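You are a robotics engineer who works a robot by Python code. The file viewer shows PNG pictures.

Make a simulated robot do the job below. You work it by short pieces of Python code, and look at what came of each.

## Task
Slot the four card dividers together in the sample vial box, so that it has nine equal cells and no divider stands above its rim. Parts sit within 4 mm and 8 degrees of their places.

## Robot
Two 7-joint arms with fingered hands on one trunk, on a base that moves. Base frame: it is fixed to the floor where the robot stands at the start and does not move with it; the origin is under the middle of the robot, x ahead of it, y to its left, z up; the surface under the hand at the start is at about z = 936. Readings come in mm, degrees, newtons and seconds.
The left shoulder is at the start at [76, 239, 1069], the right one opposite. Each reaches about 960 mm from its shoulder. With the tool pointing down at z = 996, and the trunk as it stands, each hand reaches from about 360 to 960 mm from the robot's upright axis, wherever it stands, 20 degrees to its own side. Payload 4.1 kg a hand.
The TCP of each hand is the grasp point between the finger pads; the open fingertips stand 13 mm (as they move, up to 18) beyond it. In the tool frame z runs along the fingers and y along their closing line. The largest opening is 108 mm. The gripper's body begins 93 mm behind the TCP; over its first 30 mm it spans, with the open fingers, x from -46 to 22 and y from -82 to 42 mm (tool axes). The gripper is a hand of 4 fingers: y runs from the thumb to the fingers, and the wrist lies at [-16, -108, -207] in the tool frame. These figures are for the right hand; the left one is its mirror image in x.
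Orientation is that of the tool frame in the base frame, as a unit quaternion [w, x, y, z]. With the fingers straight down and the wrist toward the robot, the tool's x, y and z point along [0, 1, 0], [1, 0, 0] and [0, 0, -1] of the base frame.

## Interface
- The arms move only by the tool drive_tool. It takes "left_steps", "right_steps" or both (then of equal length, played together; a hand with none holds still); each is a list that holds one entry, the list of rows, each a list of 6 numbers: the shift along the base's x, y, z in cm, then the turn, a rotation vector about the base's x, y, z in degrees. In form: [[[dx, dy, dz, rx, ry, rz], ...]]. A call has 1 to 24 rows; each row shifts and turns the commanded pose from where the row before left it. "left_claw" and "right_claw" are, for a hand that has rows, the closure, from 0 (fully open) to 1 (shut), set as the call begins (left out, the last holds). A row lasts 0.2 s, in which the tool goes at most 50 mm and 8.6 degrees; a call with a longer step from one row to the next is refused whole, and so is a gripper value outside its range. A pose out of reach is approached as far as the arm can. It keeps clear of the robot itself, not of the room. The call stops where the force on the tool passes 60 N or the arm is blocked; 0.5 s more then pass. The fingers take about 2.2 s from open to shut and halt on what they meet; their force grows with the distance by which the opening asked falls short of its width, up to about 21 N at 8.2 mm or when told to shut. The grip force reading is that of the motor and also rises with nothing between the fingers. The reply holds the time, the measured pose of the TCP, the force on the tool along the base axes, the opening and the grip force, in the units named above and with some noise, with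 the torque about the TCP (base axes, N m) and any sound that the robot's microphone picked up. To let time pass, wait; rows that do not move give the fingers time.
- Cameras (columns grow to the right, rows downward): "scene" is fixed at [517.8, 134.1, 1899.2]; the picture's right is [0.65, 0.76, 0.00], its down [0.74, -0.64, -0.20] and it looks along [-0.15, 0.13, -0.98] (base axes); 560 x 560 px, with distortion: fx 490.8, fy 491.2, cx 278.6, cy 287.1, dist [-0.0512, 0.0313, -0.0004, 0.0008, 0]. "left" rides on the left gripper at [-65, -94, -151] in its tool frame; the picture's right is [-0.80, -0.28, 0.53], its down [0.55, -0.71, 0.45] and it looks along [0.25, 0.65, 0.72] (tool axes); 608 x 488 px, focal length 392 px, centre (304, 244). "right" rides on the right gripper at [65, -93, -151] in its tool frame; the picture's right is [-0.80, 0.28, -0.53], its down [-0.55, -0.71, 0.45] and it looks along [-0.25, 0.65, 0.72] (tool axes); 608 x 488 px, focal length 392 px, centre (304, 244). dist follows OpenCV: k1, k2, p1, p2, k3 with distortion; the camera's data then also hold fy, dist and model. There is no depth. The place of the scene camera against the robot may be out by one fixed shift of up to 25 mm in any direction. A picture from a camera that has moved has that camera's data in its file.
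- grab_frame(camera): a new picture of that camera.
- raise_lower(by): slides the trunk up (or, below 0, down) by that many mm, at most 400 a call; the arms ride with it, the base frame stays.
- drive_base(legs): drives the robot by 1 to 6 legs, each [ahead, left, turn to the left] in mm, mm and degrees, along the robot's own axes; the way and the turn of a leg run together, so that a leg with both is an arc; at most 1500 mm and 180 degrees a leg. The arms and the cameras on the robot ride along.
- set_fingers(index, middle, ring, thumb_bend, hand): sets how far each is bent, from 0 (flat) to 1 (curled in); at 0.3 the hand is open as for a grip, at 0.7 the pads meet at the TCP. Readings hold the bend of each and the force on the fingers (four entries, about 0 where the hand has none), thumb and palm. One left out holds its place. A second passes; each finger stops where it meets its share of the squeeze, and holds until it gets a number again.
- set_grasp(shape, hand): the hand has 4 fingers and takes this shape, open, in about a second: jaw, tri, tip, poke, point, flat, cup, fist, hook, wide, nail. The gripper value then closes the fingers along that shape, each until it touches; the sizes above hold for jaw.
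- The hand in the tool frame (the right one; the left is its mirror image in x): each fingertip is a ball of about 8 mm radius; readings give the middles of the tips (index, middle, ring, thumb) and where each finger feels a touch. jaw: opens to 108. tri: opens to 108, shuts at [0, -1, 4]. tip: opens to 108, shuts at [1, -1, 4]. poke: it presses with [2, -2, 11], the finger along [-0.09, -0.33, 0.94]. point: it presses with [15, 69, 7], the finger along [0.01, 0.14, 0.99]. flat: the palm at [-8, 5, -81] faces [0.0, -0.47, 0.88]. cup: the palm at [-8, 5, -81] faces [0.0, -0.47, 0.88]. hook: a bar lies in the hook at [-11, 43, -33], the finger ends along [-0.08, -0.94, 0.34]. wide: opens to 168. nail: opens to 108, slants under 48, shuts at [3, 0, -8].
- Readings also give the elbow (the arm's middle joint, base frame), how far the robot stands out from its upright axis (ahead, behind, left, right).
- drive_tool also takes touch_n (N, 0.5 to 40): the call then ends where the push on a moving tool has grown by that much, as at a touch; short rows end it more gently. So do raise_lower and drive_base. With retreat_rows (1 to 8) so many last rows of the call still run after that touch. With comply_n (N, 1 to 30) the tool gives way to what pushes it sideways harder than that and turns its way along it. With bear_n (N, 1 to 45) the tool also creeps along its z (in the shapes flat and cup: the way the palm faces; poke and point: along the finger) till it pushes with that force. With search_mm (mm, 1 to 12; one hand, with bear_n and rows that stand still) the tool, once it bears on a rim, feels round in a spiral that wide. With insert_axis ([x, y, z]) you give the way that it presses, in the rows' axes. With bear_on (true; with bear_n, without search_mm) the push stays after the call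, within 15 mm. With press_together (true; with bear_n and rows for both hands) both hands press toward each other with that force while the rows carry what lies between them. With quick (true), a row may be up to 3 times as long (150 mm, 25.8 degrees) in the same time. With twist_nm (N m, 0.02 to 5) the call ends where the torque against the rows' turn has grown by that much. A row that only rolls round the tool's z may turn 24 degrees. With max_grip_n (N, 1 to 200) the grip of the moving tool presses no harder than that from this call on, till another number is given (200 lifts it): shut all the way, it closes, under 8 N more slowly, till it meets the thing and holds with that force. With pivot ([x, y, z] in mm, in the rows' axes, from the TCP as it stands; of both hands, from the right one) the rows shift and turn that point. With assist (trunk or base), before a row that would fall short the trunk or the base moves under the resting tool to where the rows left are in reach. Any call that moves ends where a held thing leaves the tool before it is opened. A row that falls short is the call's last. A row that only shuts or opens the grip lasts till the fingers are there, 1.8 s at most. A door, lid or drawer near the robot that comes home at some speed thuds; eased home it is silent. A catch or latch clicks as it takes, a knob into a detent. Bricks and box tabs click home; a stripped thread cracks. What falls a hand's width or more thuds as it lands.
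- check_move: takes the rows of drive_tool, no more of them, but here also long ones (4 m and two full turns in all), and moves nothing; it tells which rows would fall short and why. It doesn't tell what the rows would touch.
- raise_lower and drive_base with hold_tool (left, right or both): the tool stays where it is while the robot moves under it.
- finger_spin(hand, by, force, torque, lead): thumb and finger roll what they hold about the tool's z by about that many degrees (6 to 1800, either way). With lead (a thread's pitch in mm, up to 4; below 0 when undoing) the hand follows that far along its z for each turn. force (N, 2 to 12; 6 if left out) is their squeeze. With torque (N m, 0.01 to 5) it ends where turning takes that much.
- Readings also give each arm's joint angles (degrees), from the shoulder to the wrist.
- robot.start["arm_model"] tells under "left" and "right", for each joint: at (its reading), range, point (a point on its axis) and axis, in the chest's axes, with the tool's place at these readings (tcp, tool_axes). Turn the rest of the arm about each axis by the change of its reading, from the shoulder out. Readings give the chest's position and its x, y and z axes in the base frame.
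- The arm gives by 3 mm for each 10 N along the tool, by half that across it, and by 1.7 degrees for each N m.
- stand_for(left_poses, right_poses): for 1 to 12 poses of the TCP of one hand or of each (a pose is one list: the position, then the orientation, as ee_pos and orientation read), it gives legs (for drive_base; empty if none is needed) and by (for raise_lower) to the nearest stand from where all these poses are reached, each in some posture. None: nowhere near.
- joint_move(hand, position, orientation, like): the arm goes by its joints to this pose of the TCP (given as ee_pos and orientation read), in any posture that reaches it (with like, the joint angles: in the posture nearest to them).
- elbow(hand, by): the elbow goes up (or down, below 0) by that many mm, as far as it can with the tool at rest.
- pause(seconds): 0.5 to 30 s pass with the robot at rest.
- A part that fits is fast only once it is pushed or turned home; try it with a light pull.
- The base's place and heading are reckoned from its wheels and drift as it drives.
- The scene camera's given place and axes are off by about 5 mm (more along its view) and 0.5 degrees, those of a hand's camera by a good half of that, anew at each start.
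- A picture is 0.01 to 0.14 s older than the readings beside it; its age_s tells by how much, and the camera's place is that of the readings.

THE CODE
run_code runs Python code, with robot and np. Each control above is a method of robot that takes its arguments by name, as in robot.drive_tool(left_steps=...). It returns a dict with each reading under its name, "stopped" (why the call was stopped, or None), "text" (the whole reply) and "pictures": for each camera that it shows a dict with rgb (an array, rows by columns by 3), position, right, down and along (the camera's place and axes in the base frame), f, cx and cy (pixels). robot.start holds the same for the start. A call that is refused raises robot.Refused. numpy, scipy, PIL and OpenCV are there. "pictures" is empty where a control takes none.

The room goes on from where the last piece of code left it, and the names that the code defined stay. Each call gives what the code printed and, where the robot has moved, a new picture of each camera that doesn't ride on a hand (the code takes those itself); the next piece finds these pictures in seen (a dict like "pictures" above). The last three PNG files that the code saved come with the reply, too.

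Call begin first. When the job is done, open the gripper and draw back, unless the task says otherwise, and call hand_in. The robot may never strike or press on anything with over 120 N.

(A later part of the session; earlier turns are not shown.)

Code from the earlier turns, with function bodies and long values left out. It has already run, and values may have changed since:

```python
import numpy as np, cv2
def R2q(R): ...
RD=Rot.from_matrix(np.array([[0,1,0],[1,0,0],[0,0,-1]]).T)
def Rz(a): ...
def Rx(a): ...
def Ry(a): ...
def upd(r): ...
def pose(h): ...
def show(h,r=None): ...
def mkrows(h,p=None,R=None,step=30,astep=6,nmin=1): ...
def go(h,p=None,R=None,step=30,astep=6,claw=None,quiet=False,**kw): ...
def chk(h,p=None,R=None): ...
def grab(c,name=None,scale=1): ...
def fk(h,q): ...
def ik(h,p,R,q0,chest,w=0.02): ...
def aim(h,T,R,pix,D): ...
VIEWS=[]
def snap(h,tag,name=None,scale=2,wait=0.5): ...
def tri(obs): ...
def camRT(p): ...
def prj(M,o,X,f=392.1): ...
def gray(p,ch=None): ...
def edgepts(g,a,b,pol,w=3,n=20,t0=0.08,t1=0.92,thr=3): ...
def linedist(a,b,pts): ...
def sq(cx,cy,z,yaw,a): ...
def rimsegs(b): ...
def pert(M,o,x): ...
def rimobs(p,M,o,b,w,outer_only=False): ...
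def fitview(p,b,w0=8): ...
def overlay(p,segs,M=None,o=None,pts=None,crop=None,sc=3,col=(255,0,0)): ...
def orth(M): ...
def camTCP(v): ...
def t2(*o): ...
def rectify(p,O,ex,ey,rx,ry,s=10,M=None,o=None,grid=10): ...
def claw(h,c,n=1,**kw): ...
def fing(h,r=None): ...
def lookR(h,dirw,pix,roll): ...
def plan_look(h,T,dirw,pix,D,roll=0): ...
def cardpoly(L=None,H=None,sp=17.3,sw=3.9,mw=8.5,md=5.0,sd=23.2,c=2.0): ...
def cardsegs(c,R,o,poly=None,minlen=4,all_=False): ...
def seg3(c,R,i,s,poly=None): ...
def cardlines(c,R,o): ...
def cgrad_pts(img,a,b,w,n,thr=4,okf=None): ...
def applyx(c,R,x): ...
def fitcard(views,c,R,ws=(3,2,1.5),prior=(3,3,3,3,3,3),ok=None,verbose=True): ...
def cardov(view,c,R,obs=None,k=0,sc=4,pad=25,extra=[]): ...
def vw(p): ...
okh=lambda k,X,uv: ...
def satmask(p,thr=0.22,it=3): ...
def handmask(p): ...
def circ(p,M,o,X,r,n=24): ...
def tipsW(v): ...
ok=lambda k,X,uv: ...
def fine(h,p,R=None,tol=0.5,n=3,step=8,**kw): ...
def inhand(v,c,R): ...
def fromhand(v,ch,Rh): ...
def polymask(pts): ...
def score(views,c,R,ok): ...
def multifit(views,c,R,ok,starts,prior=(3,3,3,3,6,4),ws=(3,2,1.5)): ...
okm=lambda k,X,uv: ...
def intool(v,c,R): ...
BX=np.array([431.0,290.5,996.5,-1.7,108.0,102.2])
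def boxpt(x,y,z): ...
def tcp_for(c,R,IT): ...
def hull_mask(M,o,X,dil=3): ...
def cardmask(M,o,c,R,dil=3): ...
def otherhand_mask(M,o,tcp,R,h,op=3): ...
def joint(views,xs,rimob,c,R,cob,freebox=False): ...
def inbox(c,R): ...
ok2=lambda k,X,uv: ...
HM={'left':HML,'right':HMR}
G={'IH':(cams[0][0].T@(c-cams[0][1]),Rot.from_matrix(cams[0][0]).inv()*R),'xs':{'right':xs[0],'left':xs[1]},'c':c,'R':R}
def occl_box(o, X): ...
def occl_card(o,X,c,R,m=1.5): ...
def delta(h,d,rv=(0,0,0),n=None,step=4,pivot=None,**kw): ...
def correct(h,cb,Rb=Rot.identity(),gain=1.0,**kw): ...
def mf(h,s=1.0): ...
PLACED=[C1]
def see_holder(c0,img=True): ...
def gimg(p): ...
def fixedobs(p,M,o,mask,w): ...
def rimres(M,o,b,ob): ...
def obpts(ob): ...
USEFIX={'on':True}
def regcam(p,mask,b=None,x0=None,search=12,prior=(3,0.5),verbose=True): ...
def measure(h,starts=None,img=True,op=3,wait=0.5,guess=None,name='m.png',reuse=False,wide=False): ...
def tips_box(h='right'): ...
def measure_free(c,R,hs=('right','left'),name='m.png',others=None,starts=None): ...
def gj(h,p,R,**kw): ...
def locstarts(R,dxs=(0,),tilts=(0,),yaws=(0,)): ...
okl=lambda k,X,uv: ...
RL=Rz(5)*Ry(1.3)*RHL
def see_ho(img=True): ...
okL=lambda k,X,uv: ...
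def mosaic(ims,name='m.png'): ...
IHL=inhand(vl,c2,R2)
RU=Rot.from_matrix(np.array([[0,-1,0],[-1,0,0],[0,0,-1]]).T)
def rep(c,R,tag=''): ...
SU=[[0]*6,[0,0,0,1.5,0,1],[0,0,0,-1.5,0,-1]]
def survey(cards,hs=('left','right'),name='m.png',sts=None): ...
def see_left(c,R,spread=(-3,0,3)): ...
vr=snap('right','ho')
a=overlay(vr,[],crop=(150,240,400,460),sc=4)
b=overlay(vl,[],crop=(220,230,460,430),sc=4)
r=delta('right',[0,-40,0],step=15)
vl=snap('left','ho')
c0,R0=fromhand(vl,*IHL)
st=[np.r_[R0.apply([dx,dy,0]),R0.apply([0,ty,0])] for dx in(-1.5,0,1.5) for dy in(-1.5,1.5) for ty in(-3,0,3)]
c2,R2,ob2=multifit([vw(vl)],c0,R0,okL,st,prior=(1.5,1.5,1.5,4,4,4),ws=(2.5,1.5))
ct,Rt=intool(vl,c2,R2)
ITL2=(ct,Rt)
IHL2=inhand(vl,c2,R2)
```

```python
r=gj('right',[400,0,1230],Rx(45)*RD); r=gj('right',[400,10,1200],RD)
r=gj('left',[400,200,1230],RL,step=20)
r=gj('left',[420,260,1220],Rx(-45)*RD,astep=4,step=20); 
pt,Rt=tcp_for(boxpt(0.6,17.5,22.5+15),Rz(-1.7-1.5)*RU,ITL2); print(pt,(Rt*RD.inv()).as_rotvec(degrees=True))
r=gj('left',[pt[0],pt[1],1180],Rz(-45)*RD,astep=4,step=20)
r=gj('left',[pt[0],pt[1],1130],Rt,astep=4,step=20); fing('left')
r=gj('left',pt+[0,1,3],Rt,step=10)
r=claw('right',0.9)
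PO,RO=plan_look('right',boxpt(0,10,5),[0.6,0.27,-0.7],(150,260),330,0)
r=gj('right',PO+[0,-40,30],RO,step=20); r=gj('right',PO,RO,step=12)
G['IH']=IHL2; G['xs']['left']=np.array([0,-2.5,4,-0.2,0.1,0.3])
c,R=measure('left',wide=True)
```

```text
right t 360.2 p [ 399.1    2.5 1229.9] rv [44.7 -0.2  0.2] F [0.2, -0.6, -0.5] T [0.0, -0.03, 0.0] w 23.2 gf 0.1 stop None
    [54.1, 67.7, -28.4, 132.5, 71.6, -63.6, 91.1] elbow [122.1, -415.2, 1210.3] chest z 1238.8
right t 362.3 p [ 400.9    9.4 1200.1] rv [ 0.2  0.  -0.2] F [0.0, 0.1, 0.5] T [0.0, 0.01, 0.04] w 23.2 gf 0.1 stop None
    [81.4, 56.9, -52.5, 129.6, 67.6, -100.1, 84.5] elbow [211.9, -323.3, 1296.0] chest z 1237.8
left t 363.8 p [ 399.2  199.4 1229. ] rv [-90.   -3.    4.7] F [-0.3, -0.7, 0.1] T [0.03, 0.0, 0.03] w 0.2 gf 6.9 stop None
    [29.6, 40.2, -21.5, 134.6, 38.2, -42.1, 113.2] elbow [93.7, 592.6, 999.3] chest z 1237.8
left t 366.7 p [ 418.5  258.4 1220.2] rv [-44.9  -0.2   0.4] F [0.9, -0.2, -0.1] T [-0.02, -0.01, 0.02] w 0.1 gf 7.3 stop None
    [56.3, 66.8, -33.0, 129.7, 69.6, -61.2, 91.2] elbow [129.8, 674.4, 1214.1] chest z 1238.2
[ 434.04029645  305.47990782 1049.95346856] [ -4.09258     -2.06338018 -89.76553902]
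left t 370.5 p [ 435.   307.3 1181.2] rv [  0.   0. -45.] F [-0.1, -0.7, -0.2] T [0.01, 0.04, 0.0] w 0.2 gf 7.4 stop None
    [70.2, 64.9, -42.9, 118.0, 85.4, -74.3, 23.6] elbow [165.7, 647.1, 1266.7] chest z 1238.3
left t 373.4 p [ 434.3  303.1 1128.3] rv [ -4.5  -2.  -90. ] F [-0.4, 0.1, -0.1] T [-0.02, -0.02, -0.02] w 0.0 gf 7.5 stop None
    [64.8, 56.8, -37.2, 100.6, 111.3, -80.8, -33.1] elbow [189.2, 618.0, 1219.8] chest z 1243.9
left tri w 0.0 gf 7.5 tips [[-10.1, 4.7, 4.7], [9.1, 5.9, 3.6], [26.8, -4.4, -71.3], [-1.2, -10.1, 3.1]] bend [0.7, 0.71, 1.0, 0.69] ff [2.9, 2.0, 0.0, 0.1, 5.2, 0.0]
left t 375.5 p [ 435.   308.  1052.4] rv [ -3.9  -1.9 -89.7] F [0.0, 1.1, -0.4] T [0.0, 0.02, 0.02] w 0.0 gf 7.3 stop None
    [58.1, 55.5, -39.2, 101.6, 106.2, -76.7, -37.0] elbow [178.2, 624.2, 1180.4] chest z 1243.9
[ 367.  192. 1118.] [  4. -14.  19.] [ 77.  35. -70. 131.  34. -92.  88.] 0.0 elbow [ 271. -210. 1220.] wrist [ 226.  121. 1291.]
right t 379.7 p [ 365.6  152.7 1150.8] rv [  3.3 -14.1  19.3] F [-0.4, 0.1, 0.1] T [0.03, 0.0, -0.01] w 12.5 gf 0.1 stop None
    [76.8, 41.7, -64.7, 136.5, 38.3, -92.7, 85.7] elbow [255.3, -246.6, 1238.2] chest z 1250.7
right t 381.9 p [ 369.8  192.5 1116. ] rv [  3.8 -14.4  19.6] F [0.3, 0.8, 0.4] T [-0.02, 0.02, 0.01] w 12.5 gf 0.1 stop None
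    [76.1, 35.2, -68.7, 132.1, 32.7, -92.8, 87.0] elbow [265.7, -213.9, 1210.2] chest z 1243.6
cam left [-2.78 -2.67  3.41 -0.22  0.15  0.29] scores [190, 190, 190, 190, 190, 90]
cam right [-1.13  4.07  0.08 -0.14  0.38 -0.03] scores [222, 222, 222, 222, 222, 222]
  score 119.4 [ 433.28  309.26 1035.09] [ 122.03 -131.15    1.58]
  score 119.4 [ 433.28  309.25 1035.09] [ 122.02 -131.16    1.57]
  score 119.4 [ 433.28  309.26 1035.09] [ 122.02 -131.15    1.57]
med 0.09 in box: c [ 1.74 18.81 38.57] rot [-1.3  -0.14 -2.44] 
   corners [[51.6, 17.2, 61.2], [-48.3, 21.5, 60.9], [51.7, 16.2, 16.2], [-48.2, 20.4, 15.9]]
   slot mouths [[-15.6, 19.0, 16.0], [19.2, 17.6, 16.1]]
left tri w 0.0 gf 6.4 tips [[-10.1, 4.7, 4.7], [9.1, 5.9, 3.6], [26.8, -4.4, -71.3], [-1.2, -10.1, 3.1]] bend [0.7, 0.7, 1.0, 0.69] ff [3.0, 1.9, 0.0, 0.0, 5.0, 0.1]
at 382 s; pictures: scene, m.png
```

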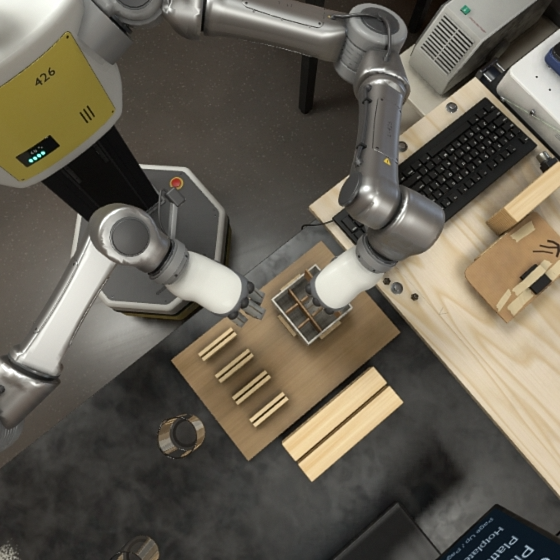

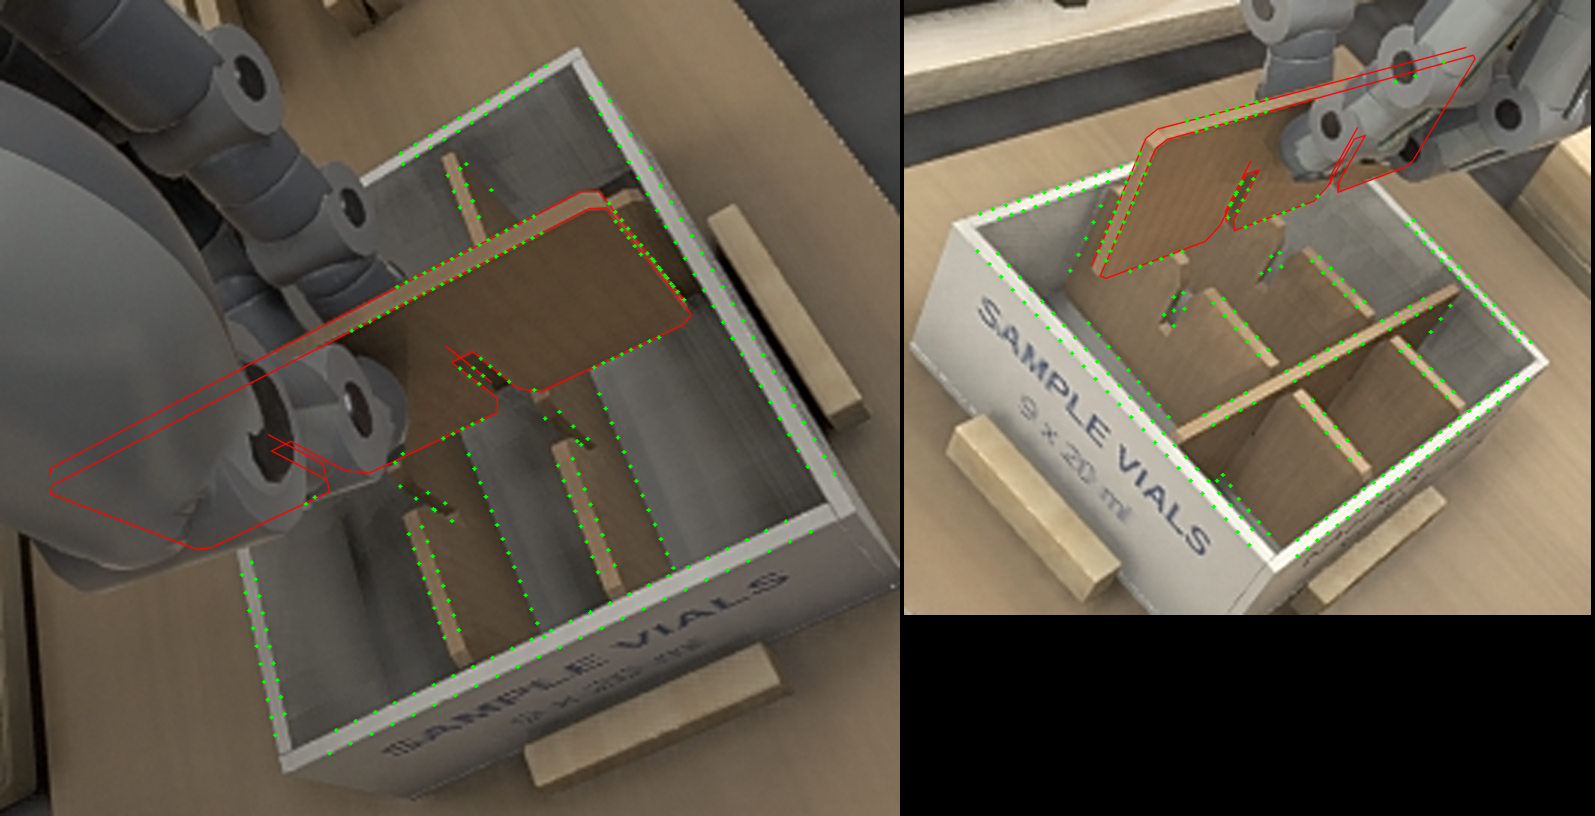

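```python
r=correct('left',[0.5,17.55,22.5+2.5],Rz(-1.4)*RU,step=3)
c,R=measure('left',starts=SU,img=False)
```

```text
move [ -1.13  -1.54 -13.72] [1.31 0.08 1.04]
left t 383.9 p [ 432.5  306.9 1040.1] rv [ -2.7  -1.3 -88.5] F [0.4, 0.1, -0.1] T [-0.01, -0.01, 0.02] w 1.8 gf 7.2 stop None
cam left [-0.77 -3.31  4.15 -0.24  0.03  0.33] scores [170, 170, 170, 170, 97, 89]
cam right [-1.16  4.07  0.15 -0.14  0.39 -0.01] scores [206, 206, 206, 206, 206, 206]
  score 105.3 [ 431.01  308.41 1021.86] [-123.81  127.43    0.81]
  score 105.3 [ 431.01  308.41 1021.86] [-123.81  127.43    0.8 ]
  score 82.8 [ 431.03  308.61 1019.6 ] [-125.21  128.97   -3.11]
med 0.09 in box: c [-0.49 17.89 25.27] rot [ 1.99 -1.26  0.04] 
   corners [[49.0, 17.1, 48.8], [-51.0, 17.1, 46.7], [50.0, 18.7, 3.9], [-50.0, 18.7, 1.7]]
   slot mouths [[-17.4, 18.7, 2.4], [17.4, 18.7, 3.2]]
left tri w 1.8 gf 7.3 tips [[-10.1, 4.7, 4.7], [10.1, 5.4, 3.0], [26.8, -4.4, -71.3], [-1.2, -10.1, 3.1]] bend [0.71, 0.71, 1.0, 0.68] ff [3.2, 2.4, 0.0, 0.1, 5.5, 0.1]
at 384 s; pictures: scene
```

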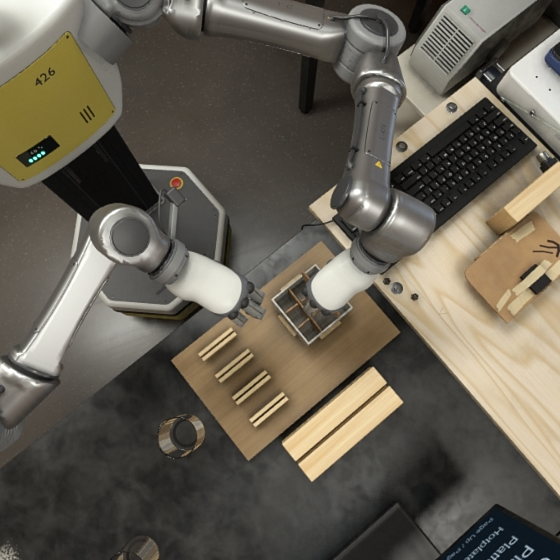

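```python
r=correct('left',[0.5,17.55,22.5+2.5],Rz(-1.3)*RU,gain=0.9,n=3)
c,R=measure('left',starts=SU,img=False)
```

```text
move [ 1.18  0.09 -0.08] [-1.75  1.2  -1.2 ]
left t 386.3 p [ 433.9  305.4 1040. ] rv [ -4.9  -1.4 -89.9] F [-0.5, -0.5, -0.2] T [0.02, 0.0, -0.03] w 1.7 gf 7.5 stop None
cam left [-0.91 -1.85  3.6  -0.26  0.08  0.32] scores [178, 177, 177, 177, 172, 51]
cam right [-1.18  4.11  0.08 -0.14  0.39 -0.01] scores [215, 215, 215, 215, 215, 215]
  score 119.4 [ 431.9   306.62 1023.27] [-124.49  129.34    0.39]
  score 118.3 [ 431.9   306.62 1023.26] [-124.5   129.33    0.41]
  score 118.3 [ 431.89  306.62 1023.26] [-124.5   129.33    0.4 ]
med 0.09 in box: c [ 0.44 16.13 26.71] rot [ 0.48 -0.16 -0.51] 
   corners [[50.4, 15.5, 49.3], [-49.6, 16.4, 49.1], [50.5, 15.9, 4.3], [-49.5, 16.8, 4.1]]
   slot mouths [[-16.9, 16.5, 4.2], [17.9, 16.2, 4.3]]
left tri w 1.7 gf 7.4 tips [[-9.8, 3.4, 3.5], [10.2, 5.2, 3.0], [26.8, -4.4, -71.3], [-1.2, -10.1, 3.1]] bend [0.71, 0.71, 1.0, 0.68] ff [3.5, 2.2, 0.1, 0.1, 5.6, 0.1]
at 387 s; pictures: scene
```

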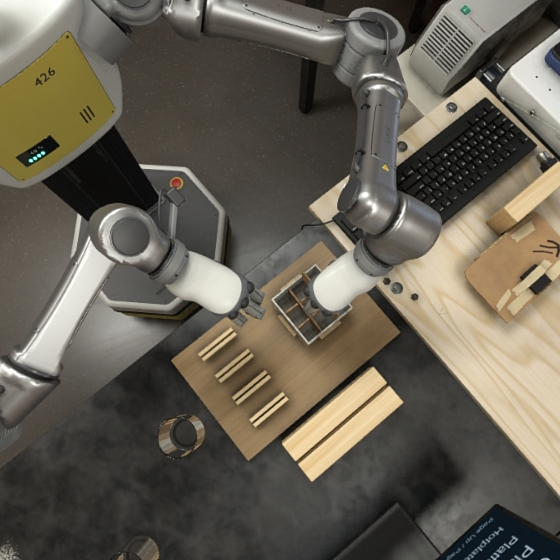

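```python
r=delta('left',[0,1.0,-2],[0,0,-0.4],n=3)
c,R=measure('left',starts=SU,img=False)
cb,Rb=inbox(c,R); m=cb+Rb.apply([[0,17.4,22.5],[0,-17.4,22.5]])
if abs(m[0,1]-18.2)<1.4 and abs(m[1,1]-16.9)<1.4 and abs(m[:,0].mean()-0.3)<1.3:
    r=delta('left',[0,0,-12],step=1,touch_n=2.5); mf('left')
    c,R=measure('left',starts=SU)
```

```text
left t 387.9 p [ 434.1  305.7 1039.2] rv [ -4.9  -1.4 -89.9] F [0.3, 0.6, -0.1] T [0.01, -0.02, -0.05] w 1.7 gf 7.4 stop None
cam left [-0.44 -3.66  3.8  -0.31  0.1   0.34] scores [179, 179, 179, 179, 93, 90]
cam right [-1.17  4.06  0.08 -0.15  0.39 -0.01] scores [210, 210, 210, 210, 210, 210]
  score 120.7 [ 432.43  306.91 1021.51] [-124.48  129.45    0.54]
  score 120.5 [ 432.43  306.91 1021.5 ] [-124.49  129.44    0.55]
  score 120.5 [ 432.43  306.92 1021.51] [-124.5   129.42    0.54]
med 0.09 in box: c [ 0.97 16.44 24.96] rot [ 0.5  -0.04 -0.56] 
   corners [[50.9, 15.8, 47.5], [-49.0, 16.7, 47.4], [51.0, 16.2, 2.5], [-49.0, 17.1, 2.4]]
   slot mouths [[-16.4, 16.8, 2.5], [18.4, 16.5, 2.5]]
left tri w 1.7 gf 7.1 tips [[-9.8, 3.4, 3.5], [10.2, 5.2, 3.0], [26.8, -4.4, -71.3], [-1.2, -10.1, 3.1]] bend [0.71, 0.71, 1.0, 0.68] ff [3.4, 2.2, 0.1, 0.0, 5.5, 0.1]
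left t 391.7 p [ 433.6  306.  1027.7] rv [ -4.9  -1.4 -90.1] F [-0.5, -0.6, 1.9] T [0.01, -0.03, 0.0] w 1.8 gf 7.1 stop stopped in row 12 (left hand): the force on the tool changed by as much as was asked; the commanded pose now lies on the row's line, as far along as the tool got
meanF [-1.32, -0.04, 1.59] p [433.7, 306.1, 1027.7]
cam left [ 8.65 -3.52  6.97 -1.06 -1.56  2.58] scores [101, 98, 92, 89, 82, 51]
cam right [-6.4  15.91  0.45  1.18  0.44  0.3 ] scores [110, 110, 110, 110, 110, 98]
  score 72.3 [ 433.96  308.4  1008.  ] [-118.03  127.33   -8.43]
  score 32.1 [ 432.76  308.31 1005.99] [-124.47  124.35   -4.63]
  score 30.4 [ 432.4   308.41 1005.58] [ 125.78 -128.05    3.73]
med 0.13 in box: c [ 2.46 17.97 11.56] rot [ 0.71 -8.28 -2.61] 
   corners [[48.6, 15.5, 41.0], [-50.2, 20.1, 26.6], [55.1, 15.9, -3.5], [-43.7, 20.5, -17.9]]
   slot mouths [[-11.5, 19.0, -13.2], [22.9, 17.4, -8.2]]
left tri w 1.6 gf 6.5 tips [[-9.8, 3.4, 3.5], [9.2, 4.7, 4.3], [26.8, -4.4, -71.3], [-1.2, -10.1, 3.1]] bend [0.71, 0.71, 1.0, 0.68] ff [3.2, 2.5, 0.1, 0.0, 5.5, 0.0]
at 393 s; pictures: scene, m.png
```

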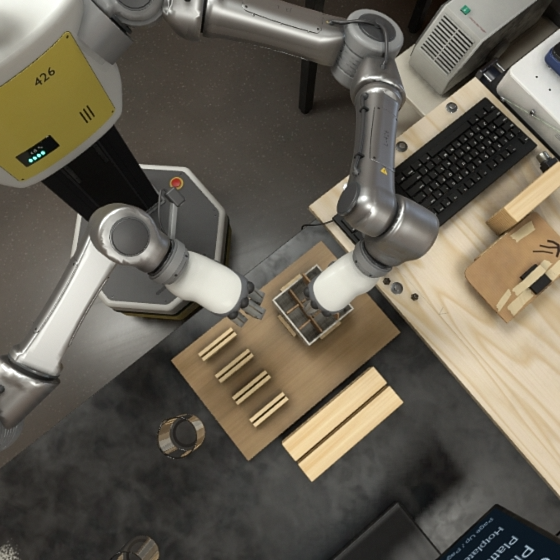

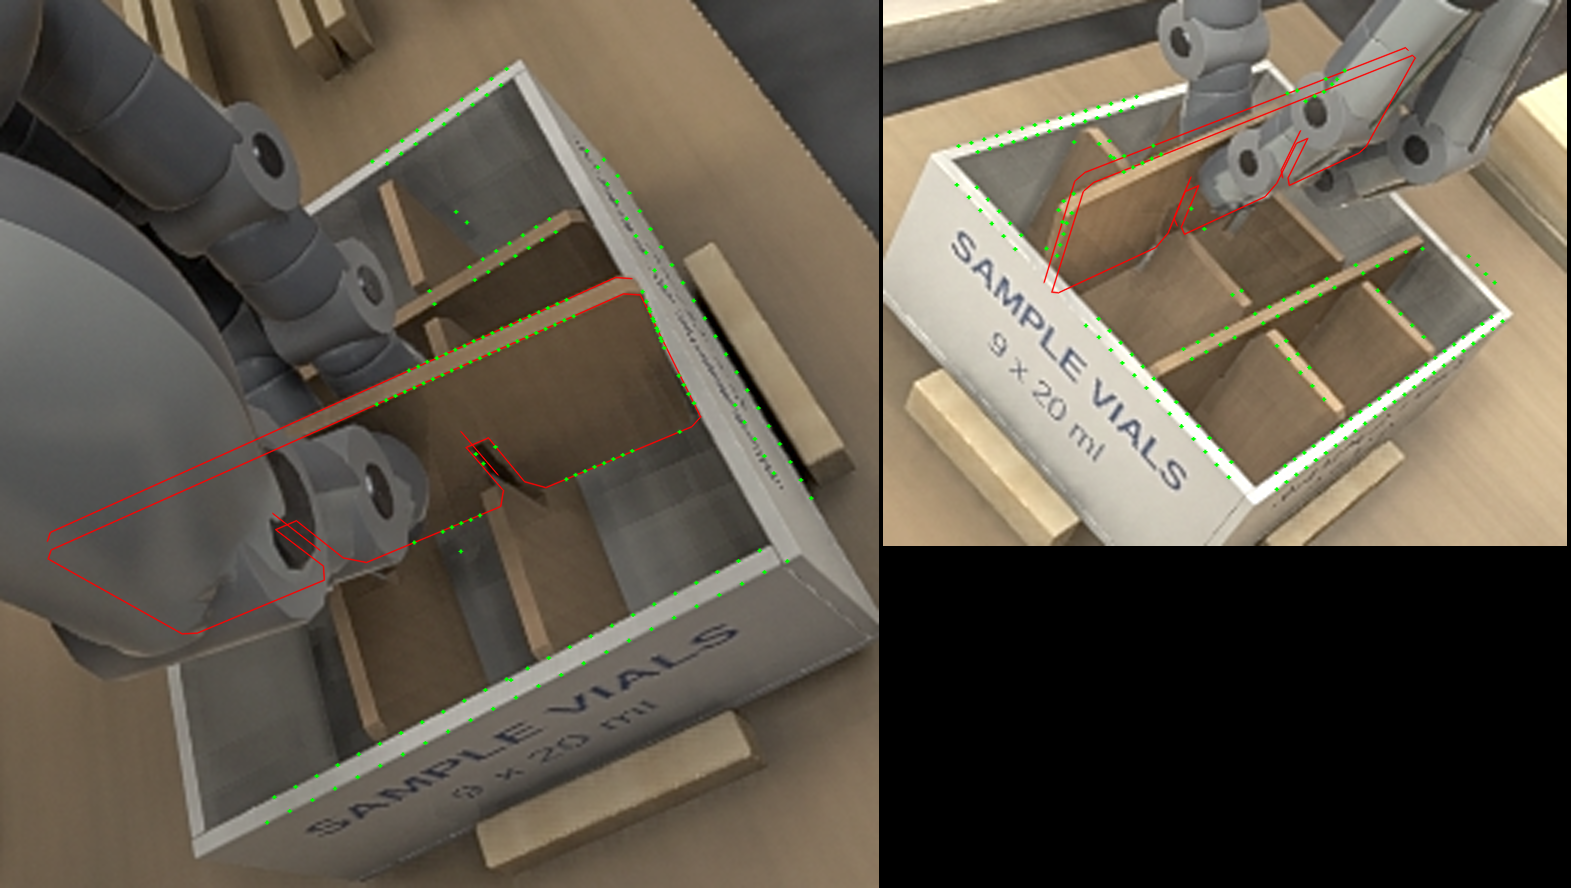

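```python
w1=G['w']; v1=G['v']
prev=[q for q in VIEWS if q['h']=='left' and q['tag']=='m'][-2]
xprev=np.array([-1.17,4.06,0.08,-0.15,0.39,-0.01]); M,o=pert(*camRT(w1),xprev)
O=sq(*BX[:4],BX[4]); segs=rimsegs(BX)[:4]+[(O[i],O[i]-[0,0,49]) for i in range(4)]
a=overlay(w1,segs,M,o,crop=(30,170,300,400),sc=4)
b=overlay(prev,[],crop=(230,210,530,488),sc=3); b2=overlay(v1,[],crop=(230,210,530,488),sc=3)
mosaic([a],'m.png'); mosaic([b,b2],'m2.png')
```

```text
at 393 s; pictures: m.png, m2.png
```

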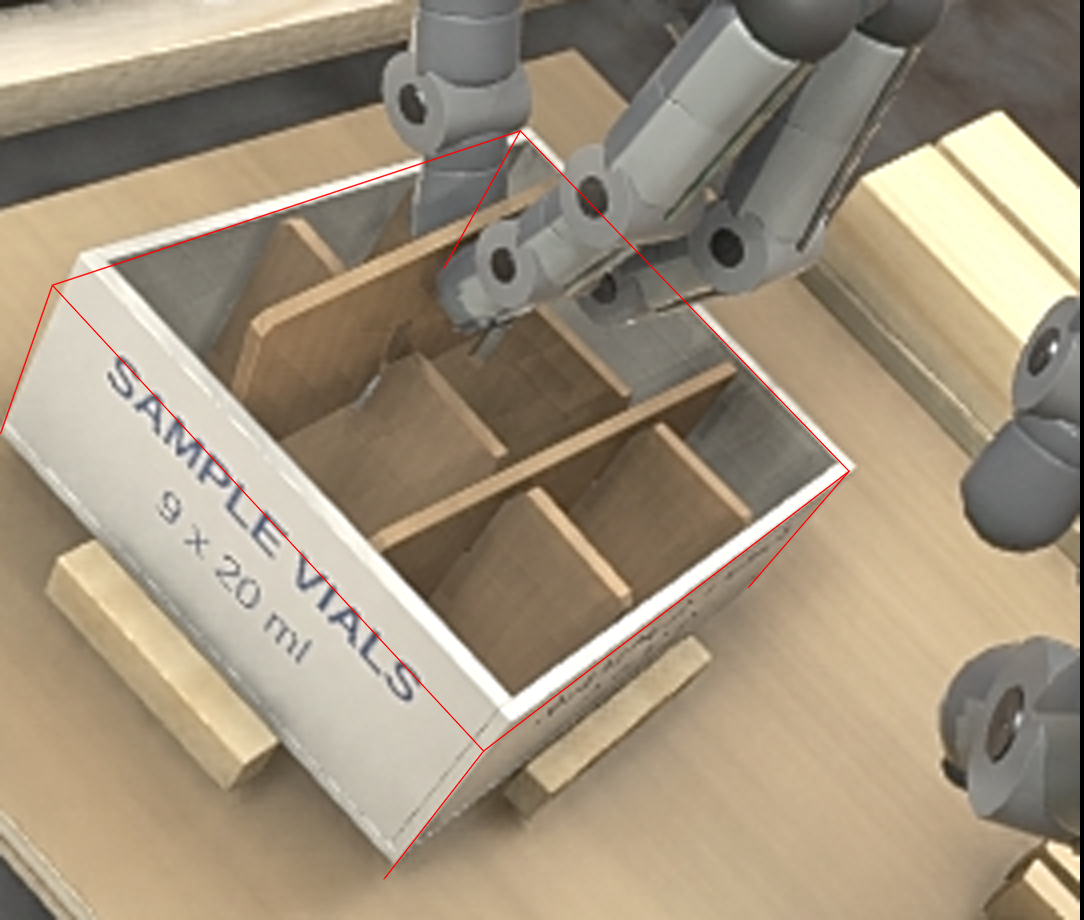

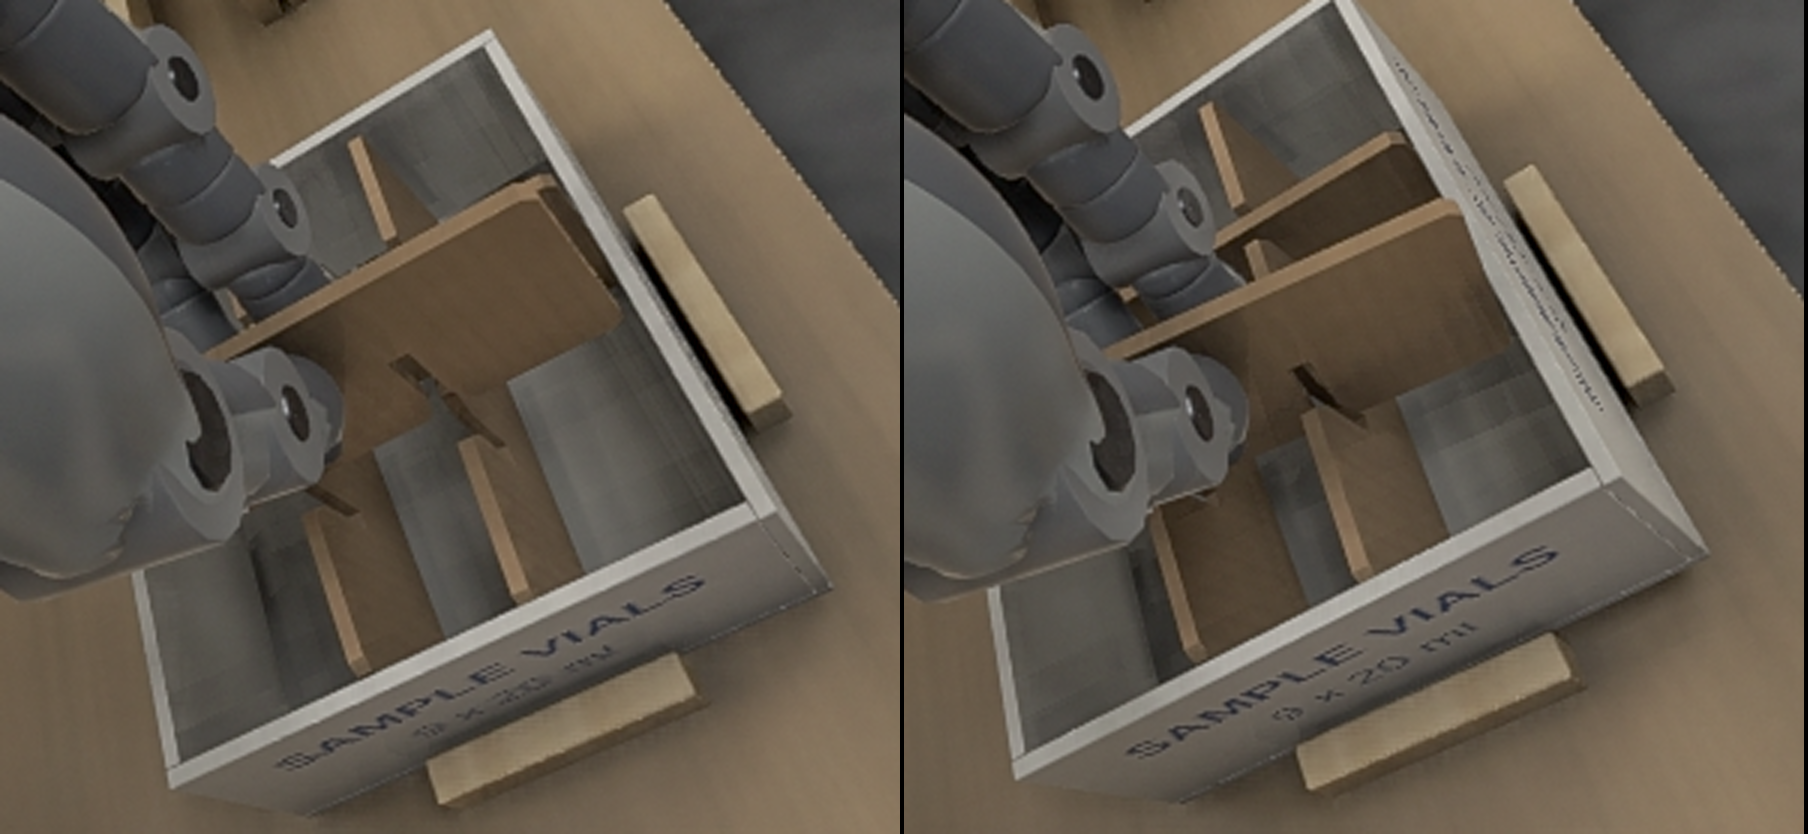

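```python
r=delta('left',[-0.8,0,6],step=0.5); mf('left')
wa=grab('right'); 
r=delta('left',[-0.3,0,6],step=0.5); mf('left')
wb=grab('right'); 
mosaic([overlay(w,segs,*pert(*camRT(w),xprev),crop=(30,150,280,400),sc=4) for w in (wa,wb)])
```

```text
left t 396.3 p [ 434.   305.4 1032.7] rv [ -4.9  -1.4 -90.1] F [-0.4, -0.3, -0.3] T [0.04, -0.01, 0.02] w 1.4 gf 7.7 stop None
meanF [-0.04, 0.02, -0.01] p [433.6, 305.6, 1032.6]
left t 400.6 p [ 432.7  304.7 1038.6] rv [ -4.9  -1.4 -89.9] F [0.7, -0.4, 1.0] T [0.0, 0.02, -0.04] w 0.3 gf 6.9 stop None
meanF [-0.08, -0.29, 0.01] p [432.7, 304.7, 1038.6]
at 402 s; pictures: scene, m.png
```

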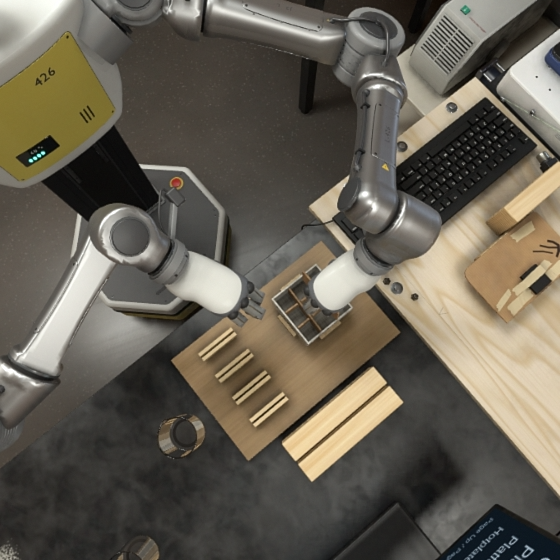

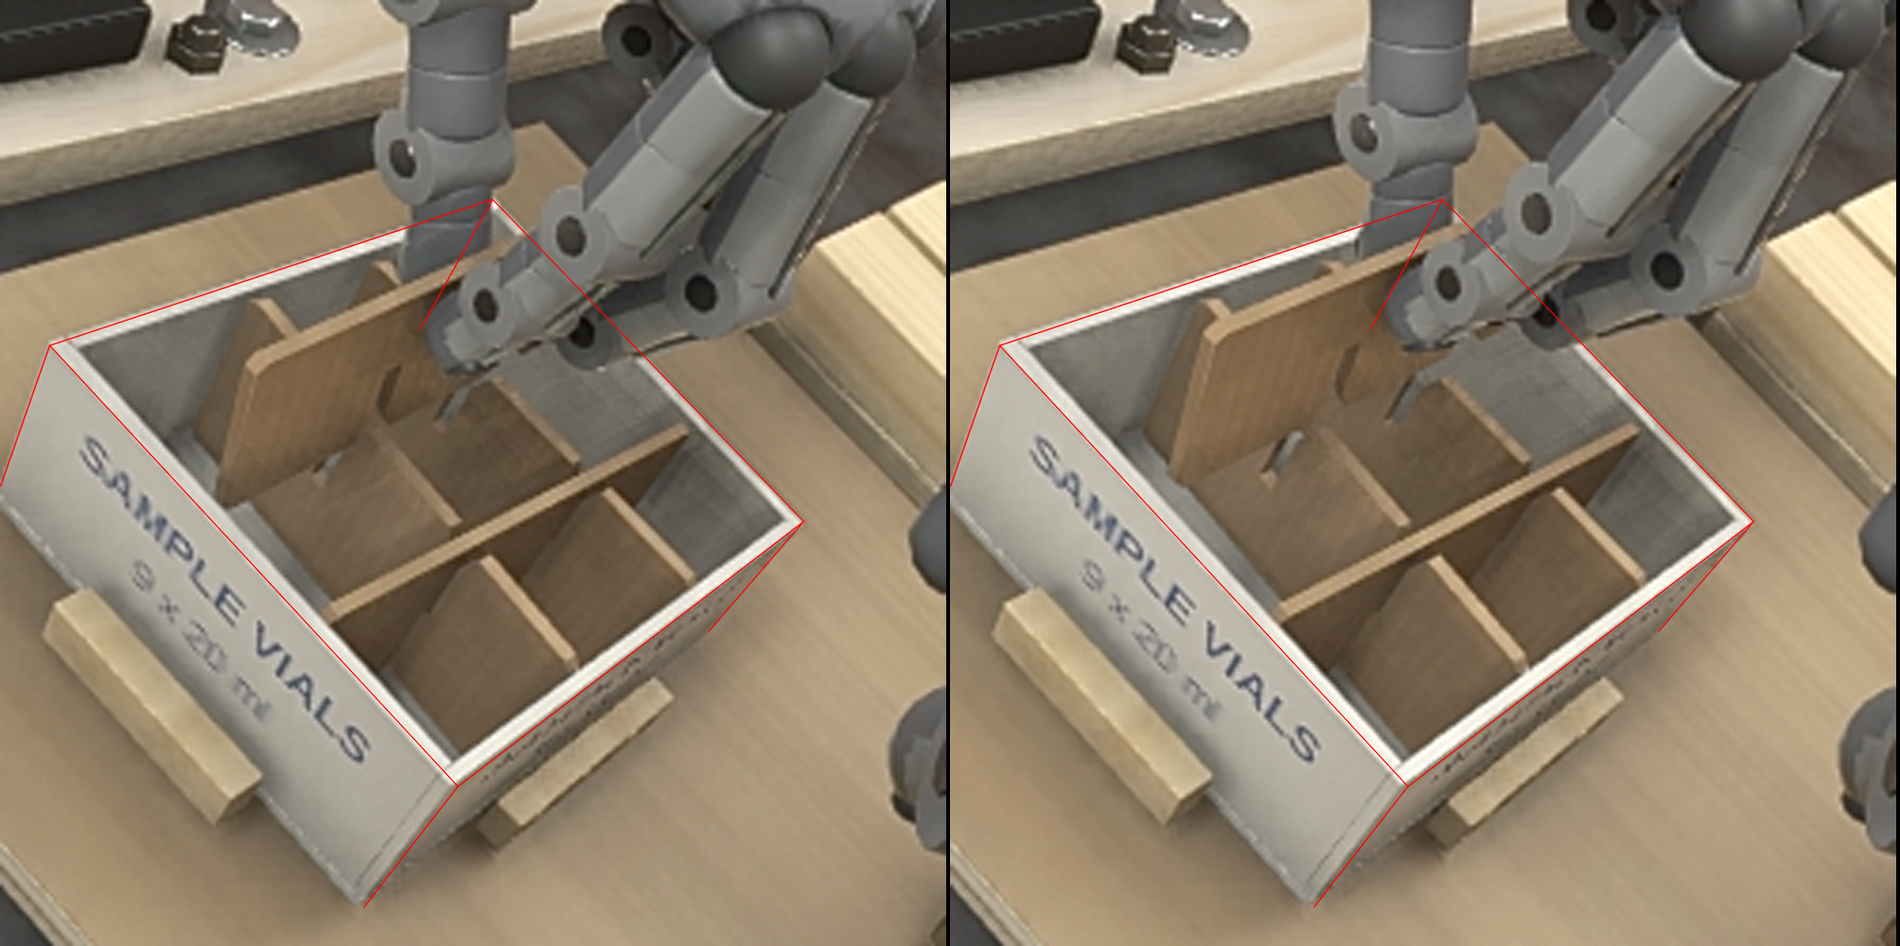

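```python
r=delta('left',[0,0,9],step=2)
G['xs']['left']=np.array([-0.5,-3,3.8,-0.27,0.1,0.32]); G['xs']['right']=xprev.copy()
USEFIX['on']=False
c,R=measure('left',wide=True,starts=[[0]*6,[0,0,0,0,3,0],[0,0,0,0,-3,0],[0,0,0,2,2,1],[0,0,0,-2,2,-1]])
USEFIX['on']=True
# refit the standing cards in the same two views
views=[(G['v'],*G['cams'][0]),(G['w'],*G['cams'][1])]
def refit_placed(views,held=None):
    v=views[0][0]; tcpw=v['tcp']+(views[0][2]-v['position'])
    mk=[HM['left'].copy(),HM['right']|otherhand_mask(views[1][1],views[1][2],tcpw,v['R'],'left')]
    if held: mk=[m|cardmask(q[1],q[2],*held,3) for m,q in zip(mk,views)]
    for j in range(len(PLACED)):
        ok=lambda k,X,uv: not mk[k][int(uv[1]),int(uv[0])] and not occl_box(views[k][2],X) and not any(occl_card(views[k][2],X,*P,m=1.0) for jj,P in enumerate(PLACED) if jj!=j)
        cc,RR=PLACED[j]; st=[np.r_[RR.apply([dx,0,0]),0,0,yz] for dx in(-1.2,0,1.2) for yz in(-1.5,0,1.5)]
        cc,RR,ob=multifit(views,cc,RR,ok,st,prior=(2,2,2,2,2,3),ws=(2,1.5)); PLACED[j]=(cc,RR); rep(cc,RR,'card %d'%j)
        if j<2: cb,Rb=inbox(cc,RR); print('   open slot',(cb+Rb.apply([0,17.4,0])).round(2))
refit_placed(views,(c,R))
```

```text
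left t 403.1 p [ 433.4  307.4 1047. ] rv [ -4.9  -1.4 -90.1] F [0.1, -0.7, -0.1] T [-0.02, -0.02, -0.02] w 0.2 gf 6.7 stop None
cam left [ 0.34 -4.74  3.95 -0.4  -0.06  0.08] scores [128, 128, 128, 128, 103, 58]
cam right [ 0.77  4.87  0.7   0.05  0.07 -0.28] scores [128, 128, 128, 128, 128, 128]
  score 116.8 [ 432.32  307.88 1030.11] [-121.97  127.44   -8.73]
  score 116.8 [ 432.32  307.88 1030.12] [-121.96  127.43   -8.75]
  score 116.7 [ 432.32  307.88 1030.1 ] [-121.97  127.46   -8.7 ]
med 0.08 in box: c [ 0.86 17.36 33.53] rot [-1.44 -6.4  -0.79] 
   corners [[48.0, 17.3, 61.5], [-51.3, 18.6, 50.3], [53.0, 16.2, 16.8], [-46.3, 17.4, 5.6]]
   slot mouths [[-13.9, 17.0, 9.2], [20.7, 16.6, 13.1]]
left tri w 0.2 gf 6.9 tips [[-9.4, 4.2, 3.9], [10.3, 6.5, 4.1], [26.8, -4.4, -71.3], [-1.2, -10.1, 3.1]] bend [0.7, 0.71, 1.0, 0.68] ff [3.3, 2.3, 0.0, 0.0, 5.6, 0.0]
  score 134.2 [415.11 291.34 973.02] [ 0.07  0.24 -4.17]
  score 134.2 [415.11 291.34 973.02] [ 0.06  0.24 -4.17]
  score 134.1 [415.11 291.34 973.02] [ 0.05  0.24 -4.17]
card 0 in box: c [-15.91   0.36 -23.48] rot [ 0.06  0.24 -2.47] 
   corners [[-18.2, -49.6, -46.0], [-13.8, 50.3, -45.9], [-18.0, -49.6, -1.0], [-13.7, 50.3, -0.9]]
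   open slot [-15.16  17.75 -23.47]
  score 85.9 [448.16 289.53 973.05] [ 0.07  0.32 -0.11]
  score 85.9 [448.15 289.53 973.07] [ 0.06  0.31 -0.13]
  score 85.7 [448.15 289.54 973.06] [ 0.09  0.31 -0.11]
card 1 in box: c [ 17.18  -0.46 -23.45] rot [0.07 0.32 1.59] 
   corners [[18.4, -50.4, -46.0], [15.7, 49.5, -45.9], [18.7, -50.5, -1.0], [15.9, 49.5, -0.9]]
   open slot [ 16.7   16.93 -23.43]
  score 54.6 [430.6  273.12 973.13] [-123.1   131.28    0.23]
  score 54.5 [430.6  273.12 973.12] [-123.1   131.28    0.2 ]
  score 54.5 [430.61 273.11 973.15] [ 123.15 -131.28   -0.29]
card 2 in box: c [  0.12 -17.38 -23.37] rot [ 0.12  0.08 -1.98] 
   corners [[50.1, -19.2, -0.9], [-49.8, -15.7, -0.8], [50.1, -19.1, -45.9], [-49.9, -15.6, -45.8]]
   slot mouths [[-17.3, -16.7, -45.8], [17.5, -17.9, -45.9]]
at 404 s; pictures: scene, m.png
```

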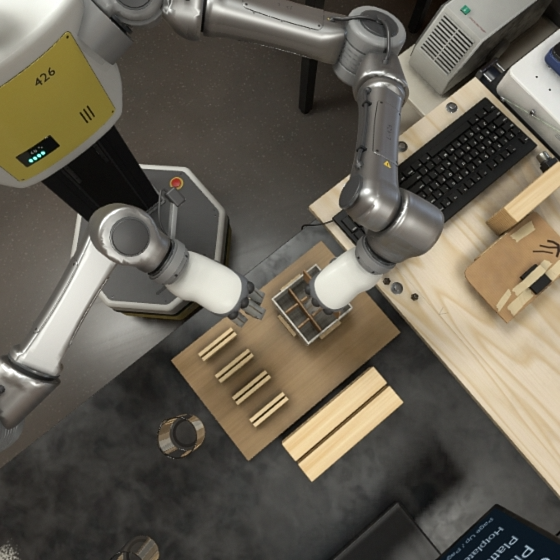

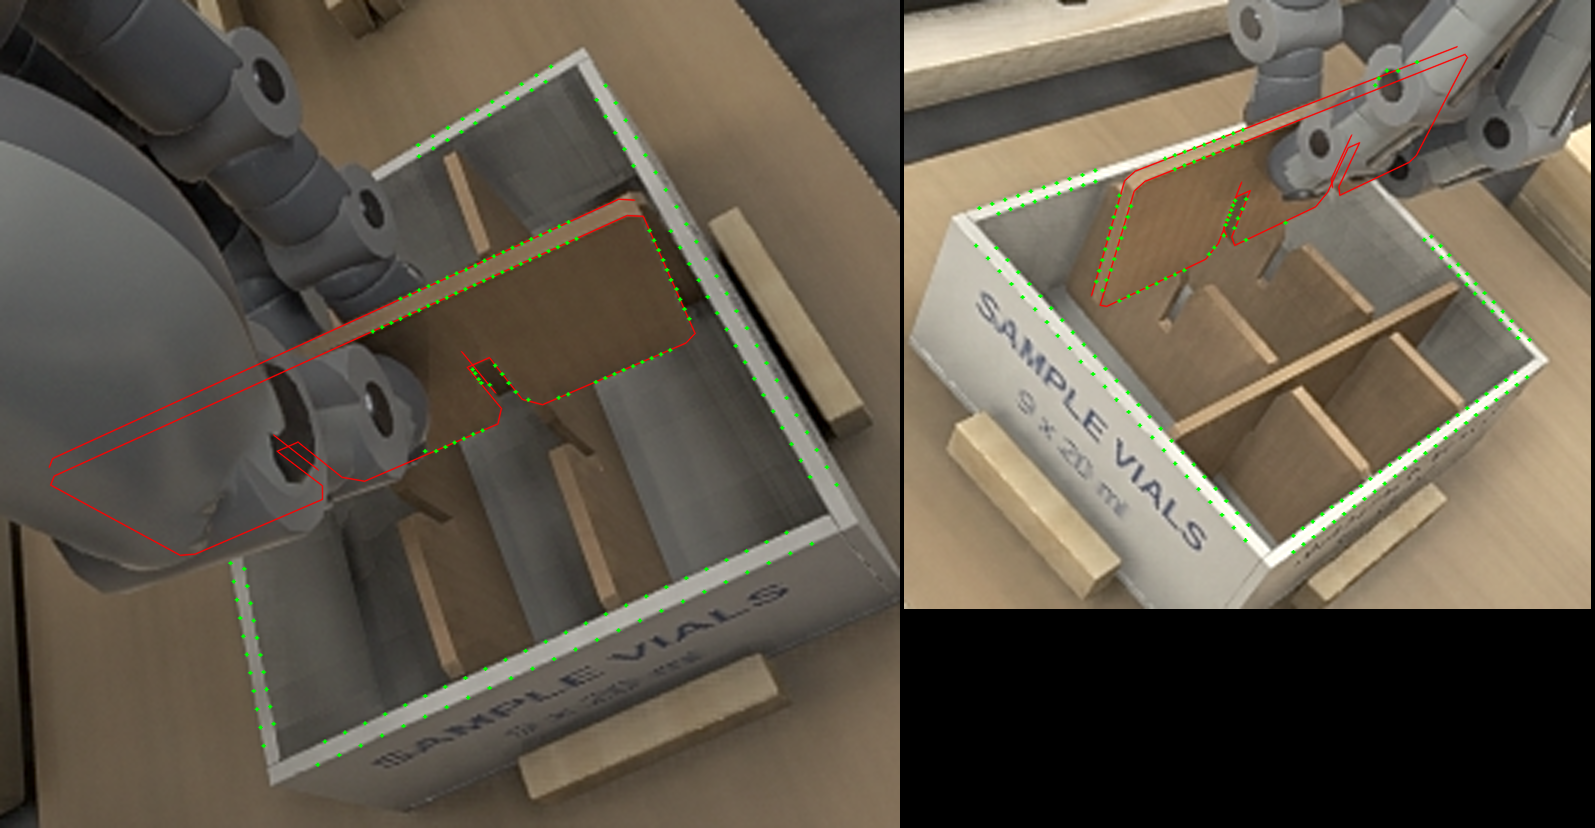

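```python
def aimcard(near_x,near_z,pitch,y=17.4,yaw=-1.2):
    Rb=Rz(yaw)*Ry(pitch)*RU; off=Rb.apply([0,50,22.5]); return [near_x-off[0],y,near_z-off[2]],Rb
cb,Rb=aimcard(-49.4,3,-2.8); print(cb)
r=correct('left',cb,Rb,n=4)
c,R=measure('left',starts=SU+[[0,0,0,0,1.5,0],[0,0,0,0,-1.5,0]])
```

```text
[np.float64(-0.5695246327570871), 17.4, np.float64(27.915626579962932)]
move [-0.45 -0.37 -5.79] [ 1.57  3.54 -0.37]
left t 404.9 p [ 433.   307.3 1042.1] rv [ -6.7   2.9 -90.2] F [0.1, 0.9, 0.4] T [-0.03, 0.0, 0.0] w 0.2 gf 6.3 stop None
cam left [ 0.26 -2.64  5.14 -0.39  0.03 -0.02] scores [186, 186, 186, 186, 185, 54]
cam right [ 0.85  5.27  0.9   0.12  0.05 -0.23] scores [214, 214, 214, 214, 214, 214]
  score 104.7 [ 431.68  307.54 1026.  ] [-122.83  128.92   -3.49]
  score 104.7 [ 431.68  307.54 1026.01] [-122.83  128.93   -3.5 ]
  score 104.7 [ 431.68  307.54 1026.01] [-122.83  128.92   -3.5 ]
med 0.07 in box: c [ 0.19 17.05 29.47] rot [-0.21 -2.95 -1.06] 
   corners [[49.0, 16.2, 54.5], [-50.9, 18.1, 49.4], [51.3, 16.0, 9.6], [-48.6, 17.9, 4.4]]
   slot mouths [[-16.0, 17.3, 6.1], [18.7, 16.6, 7.9]]
left tri w 0.2 gf 6.5 tips [[-9.4, 4.2, 3.9], [10.3, 6.5, 4.1], [26.8, -4.4, -71.3], [-1.2, -10.1, 3.1]] bend [0.7, 0.71, 1.0, 0.68] ff [3.3, 2.2, 0.0, 0.0, 5.5, 0.0]
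at 405 s; pictures: scene, m.png
```

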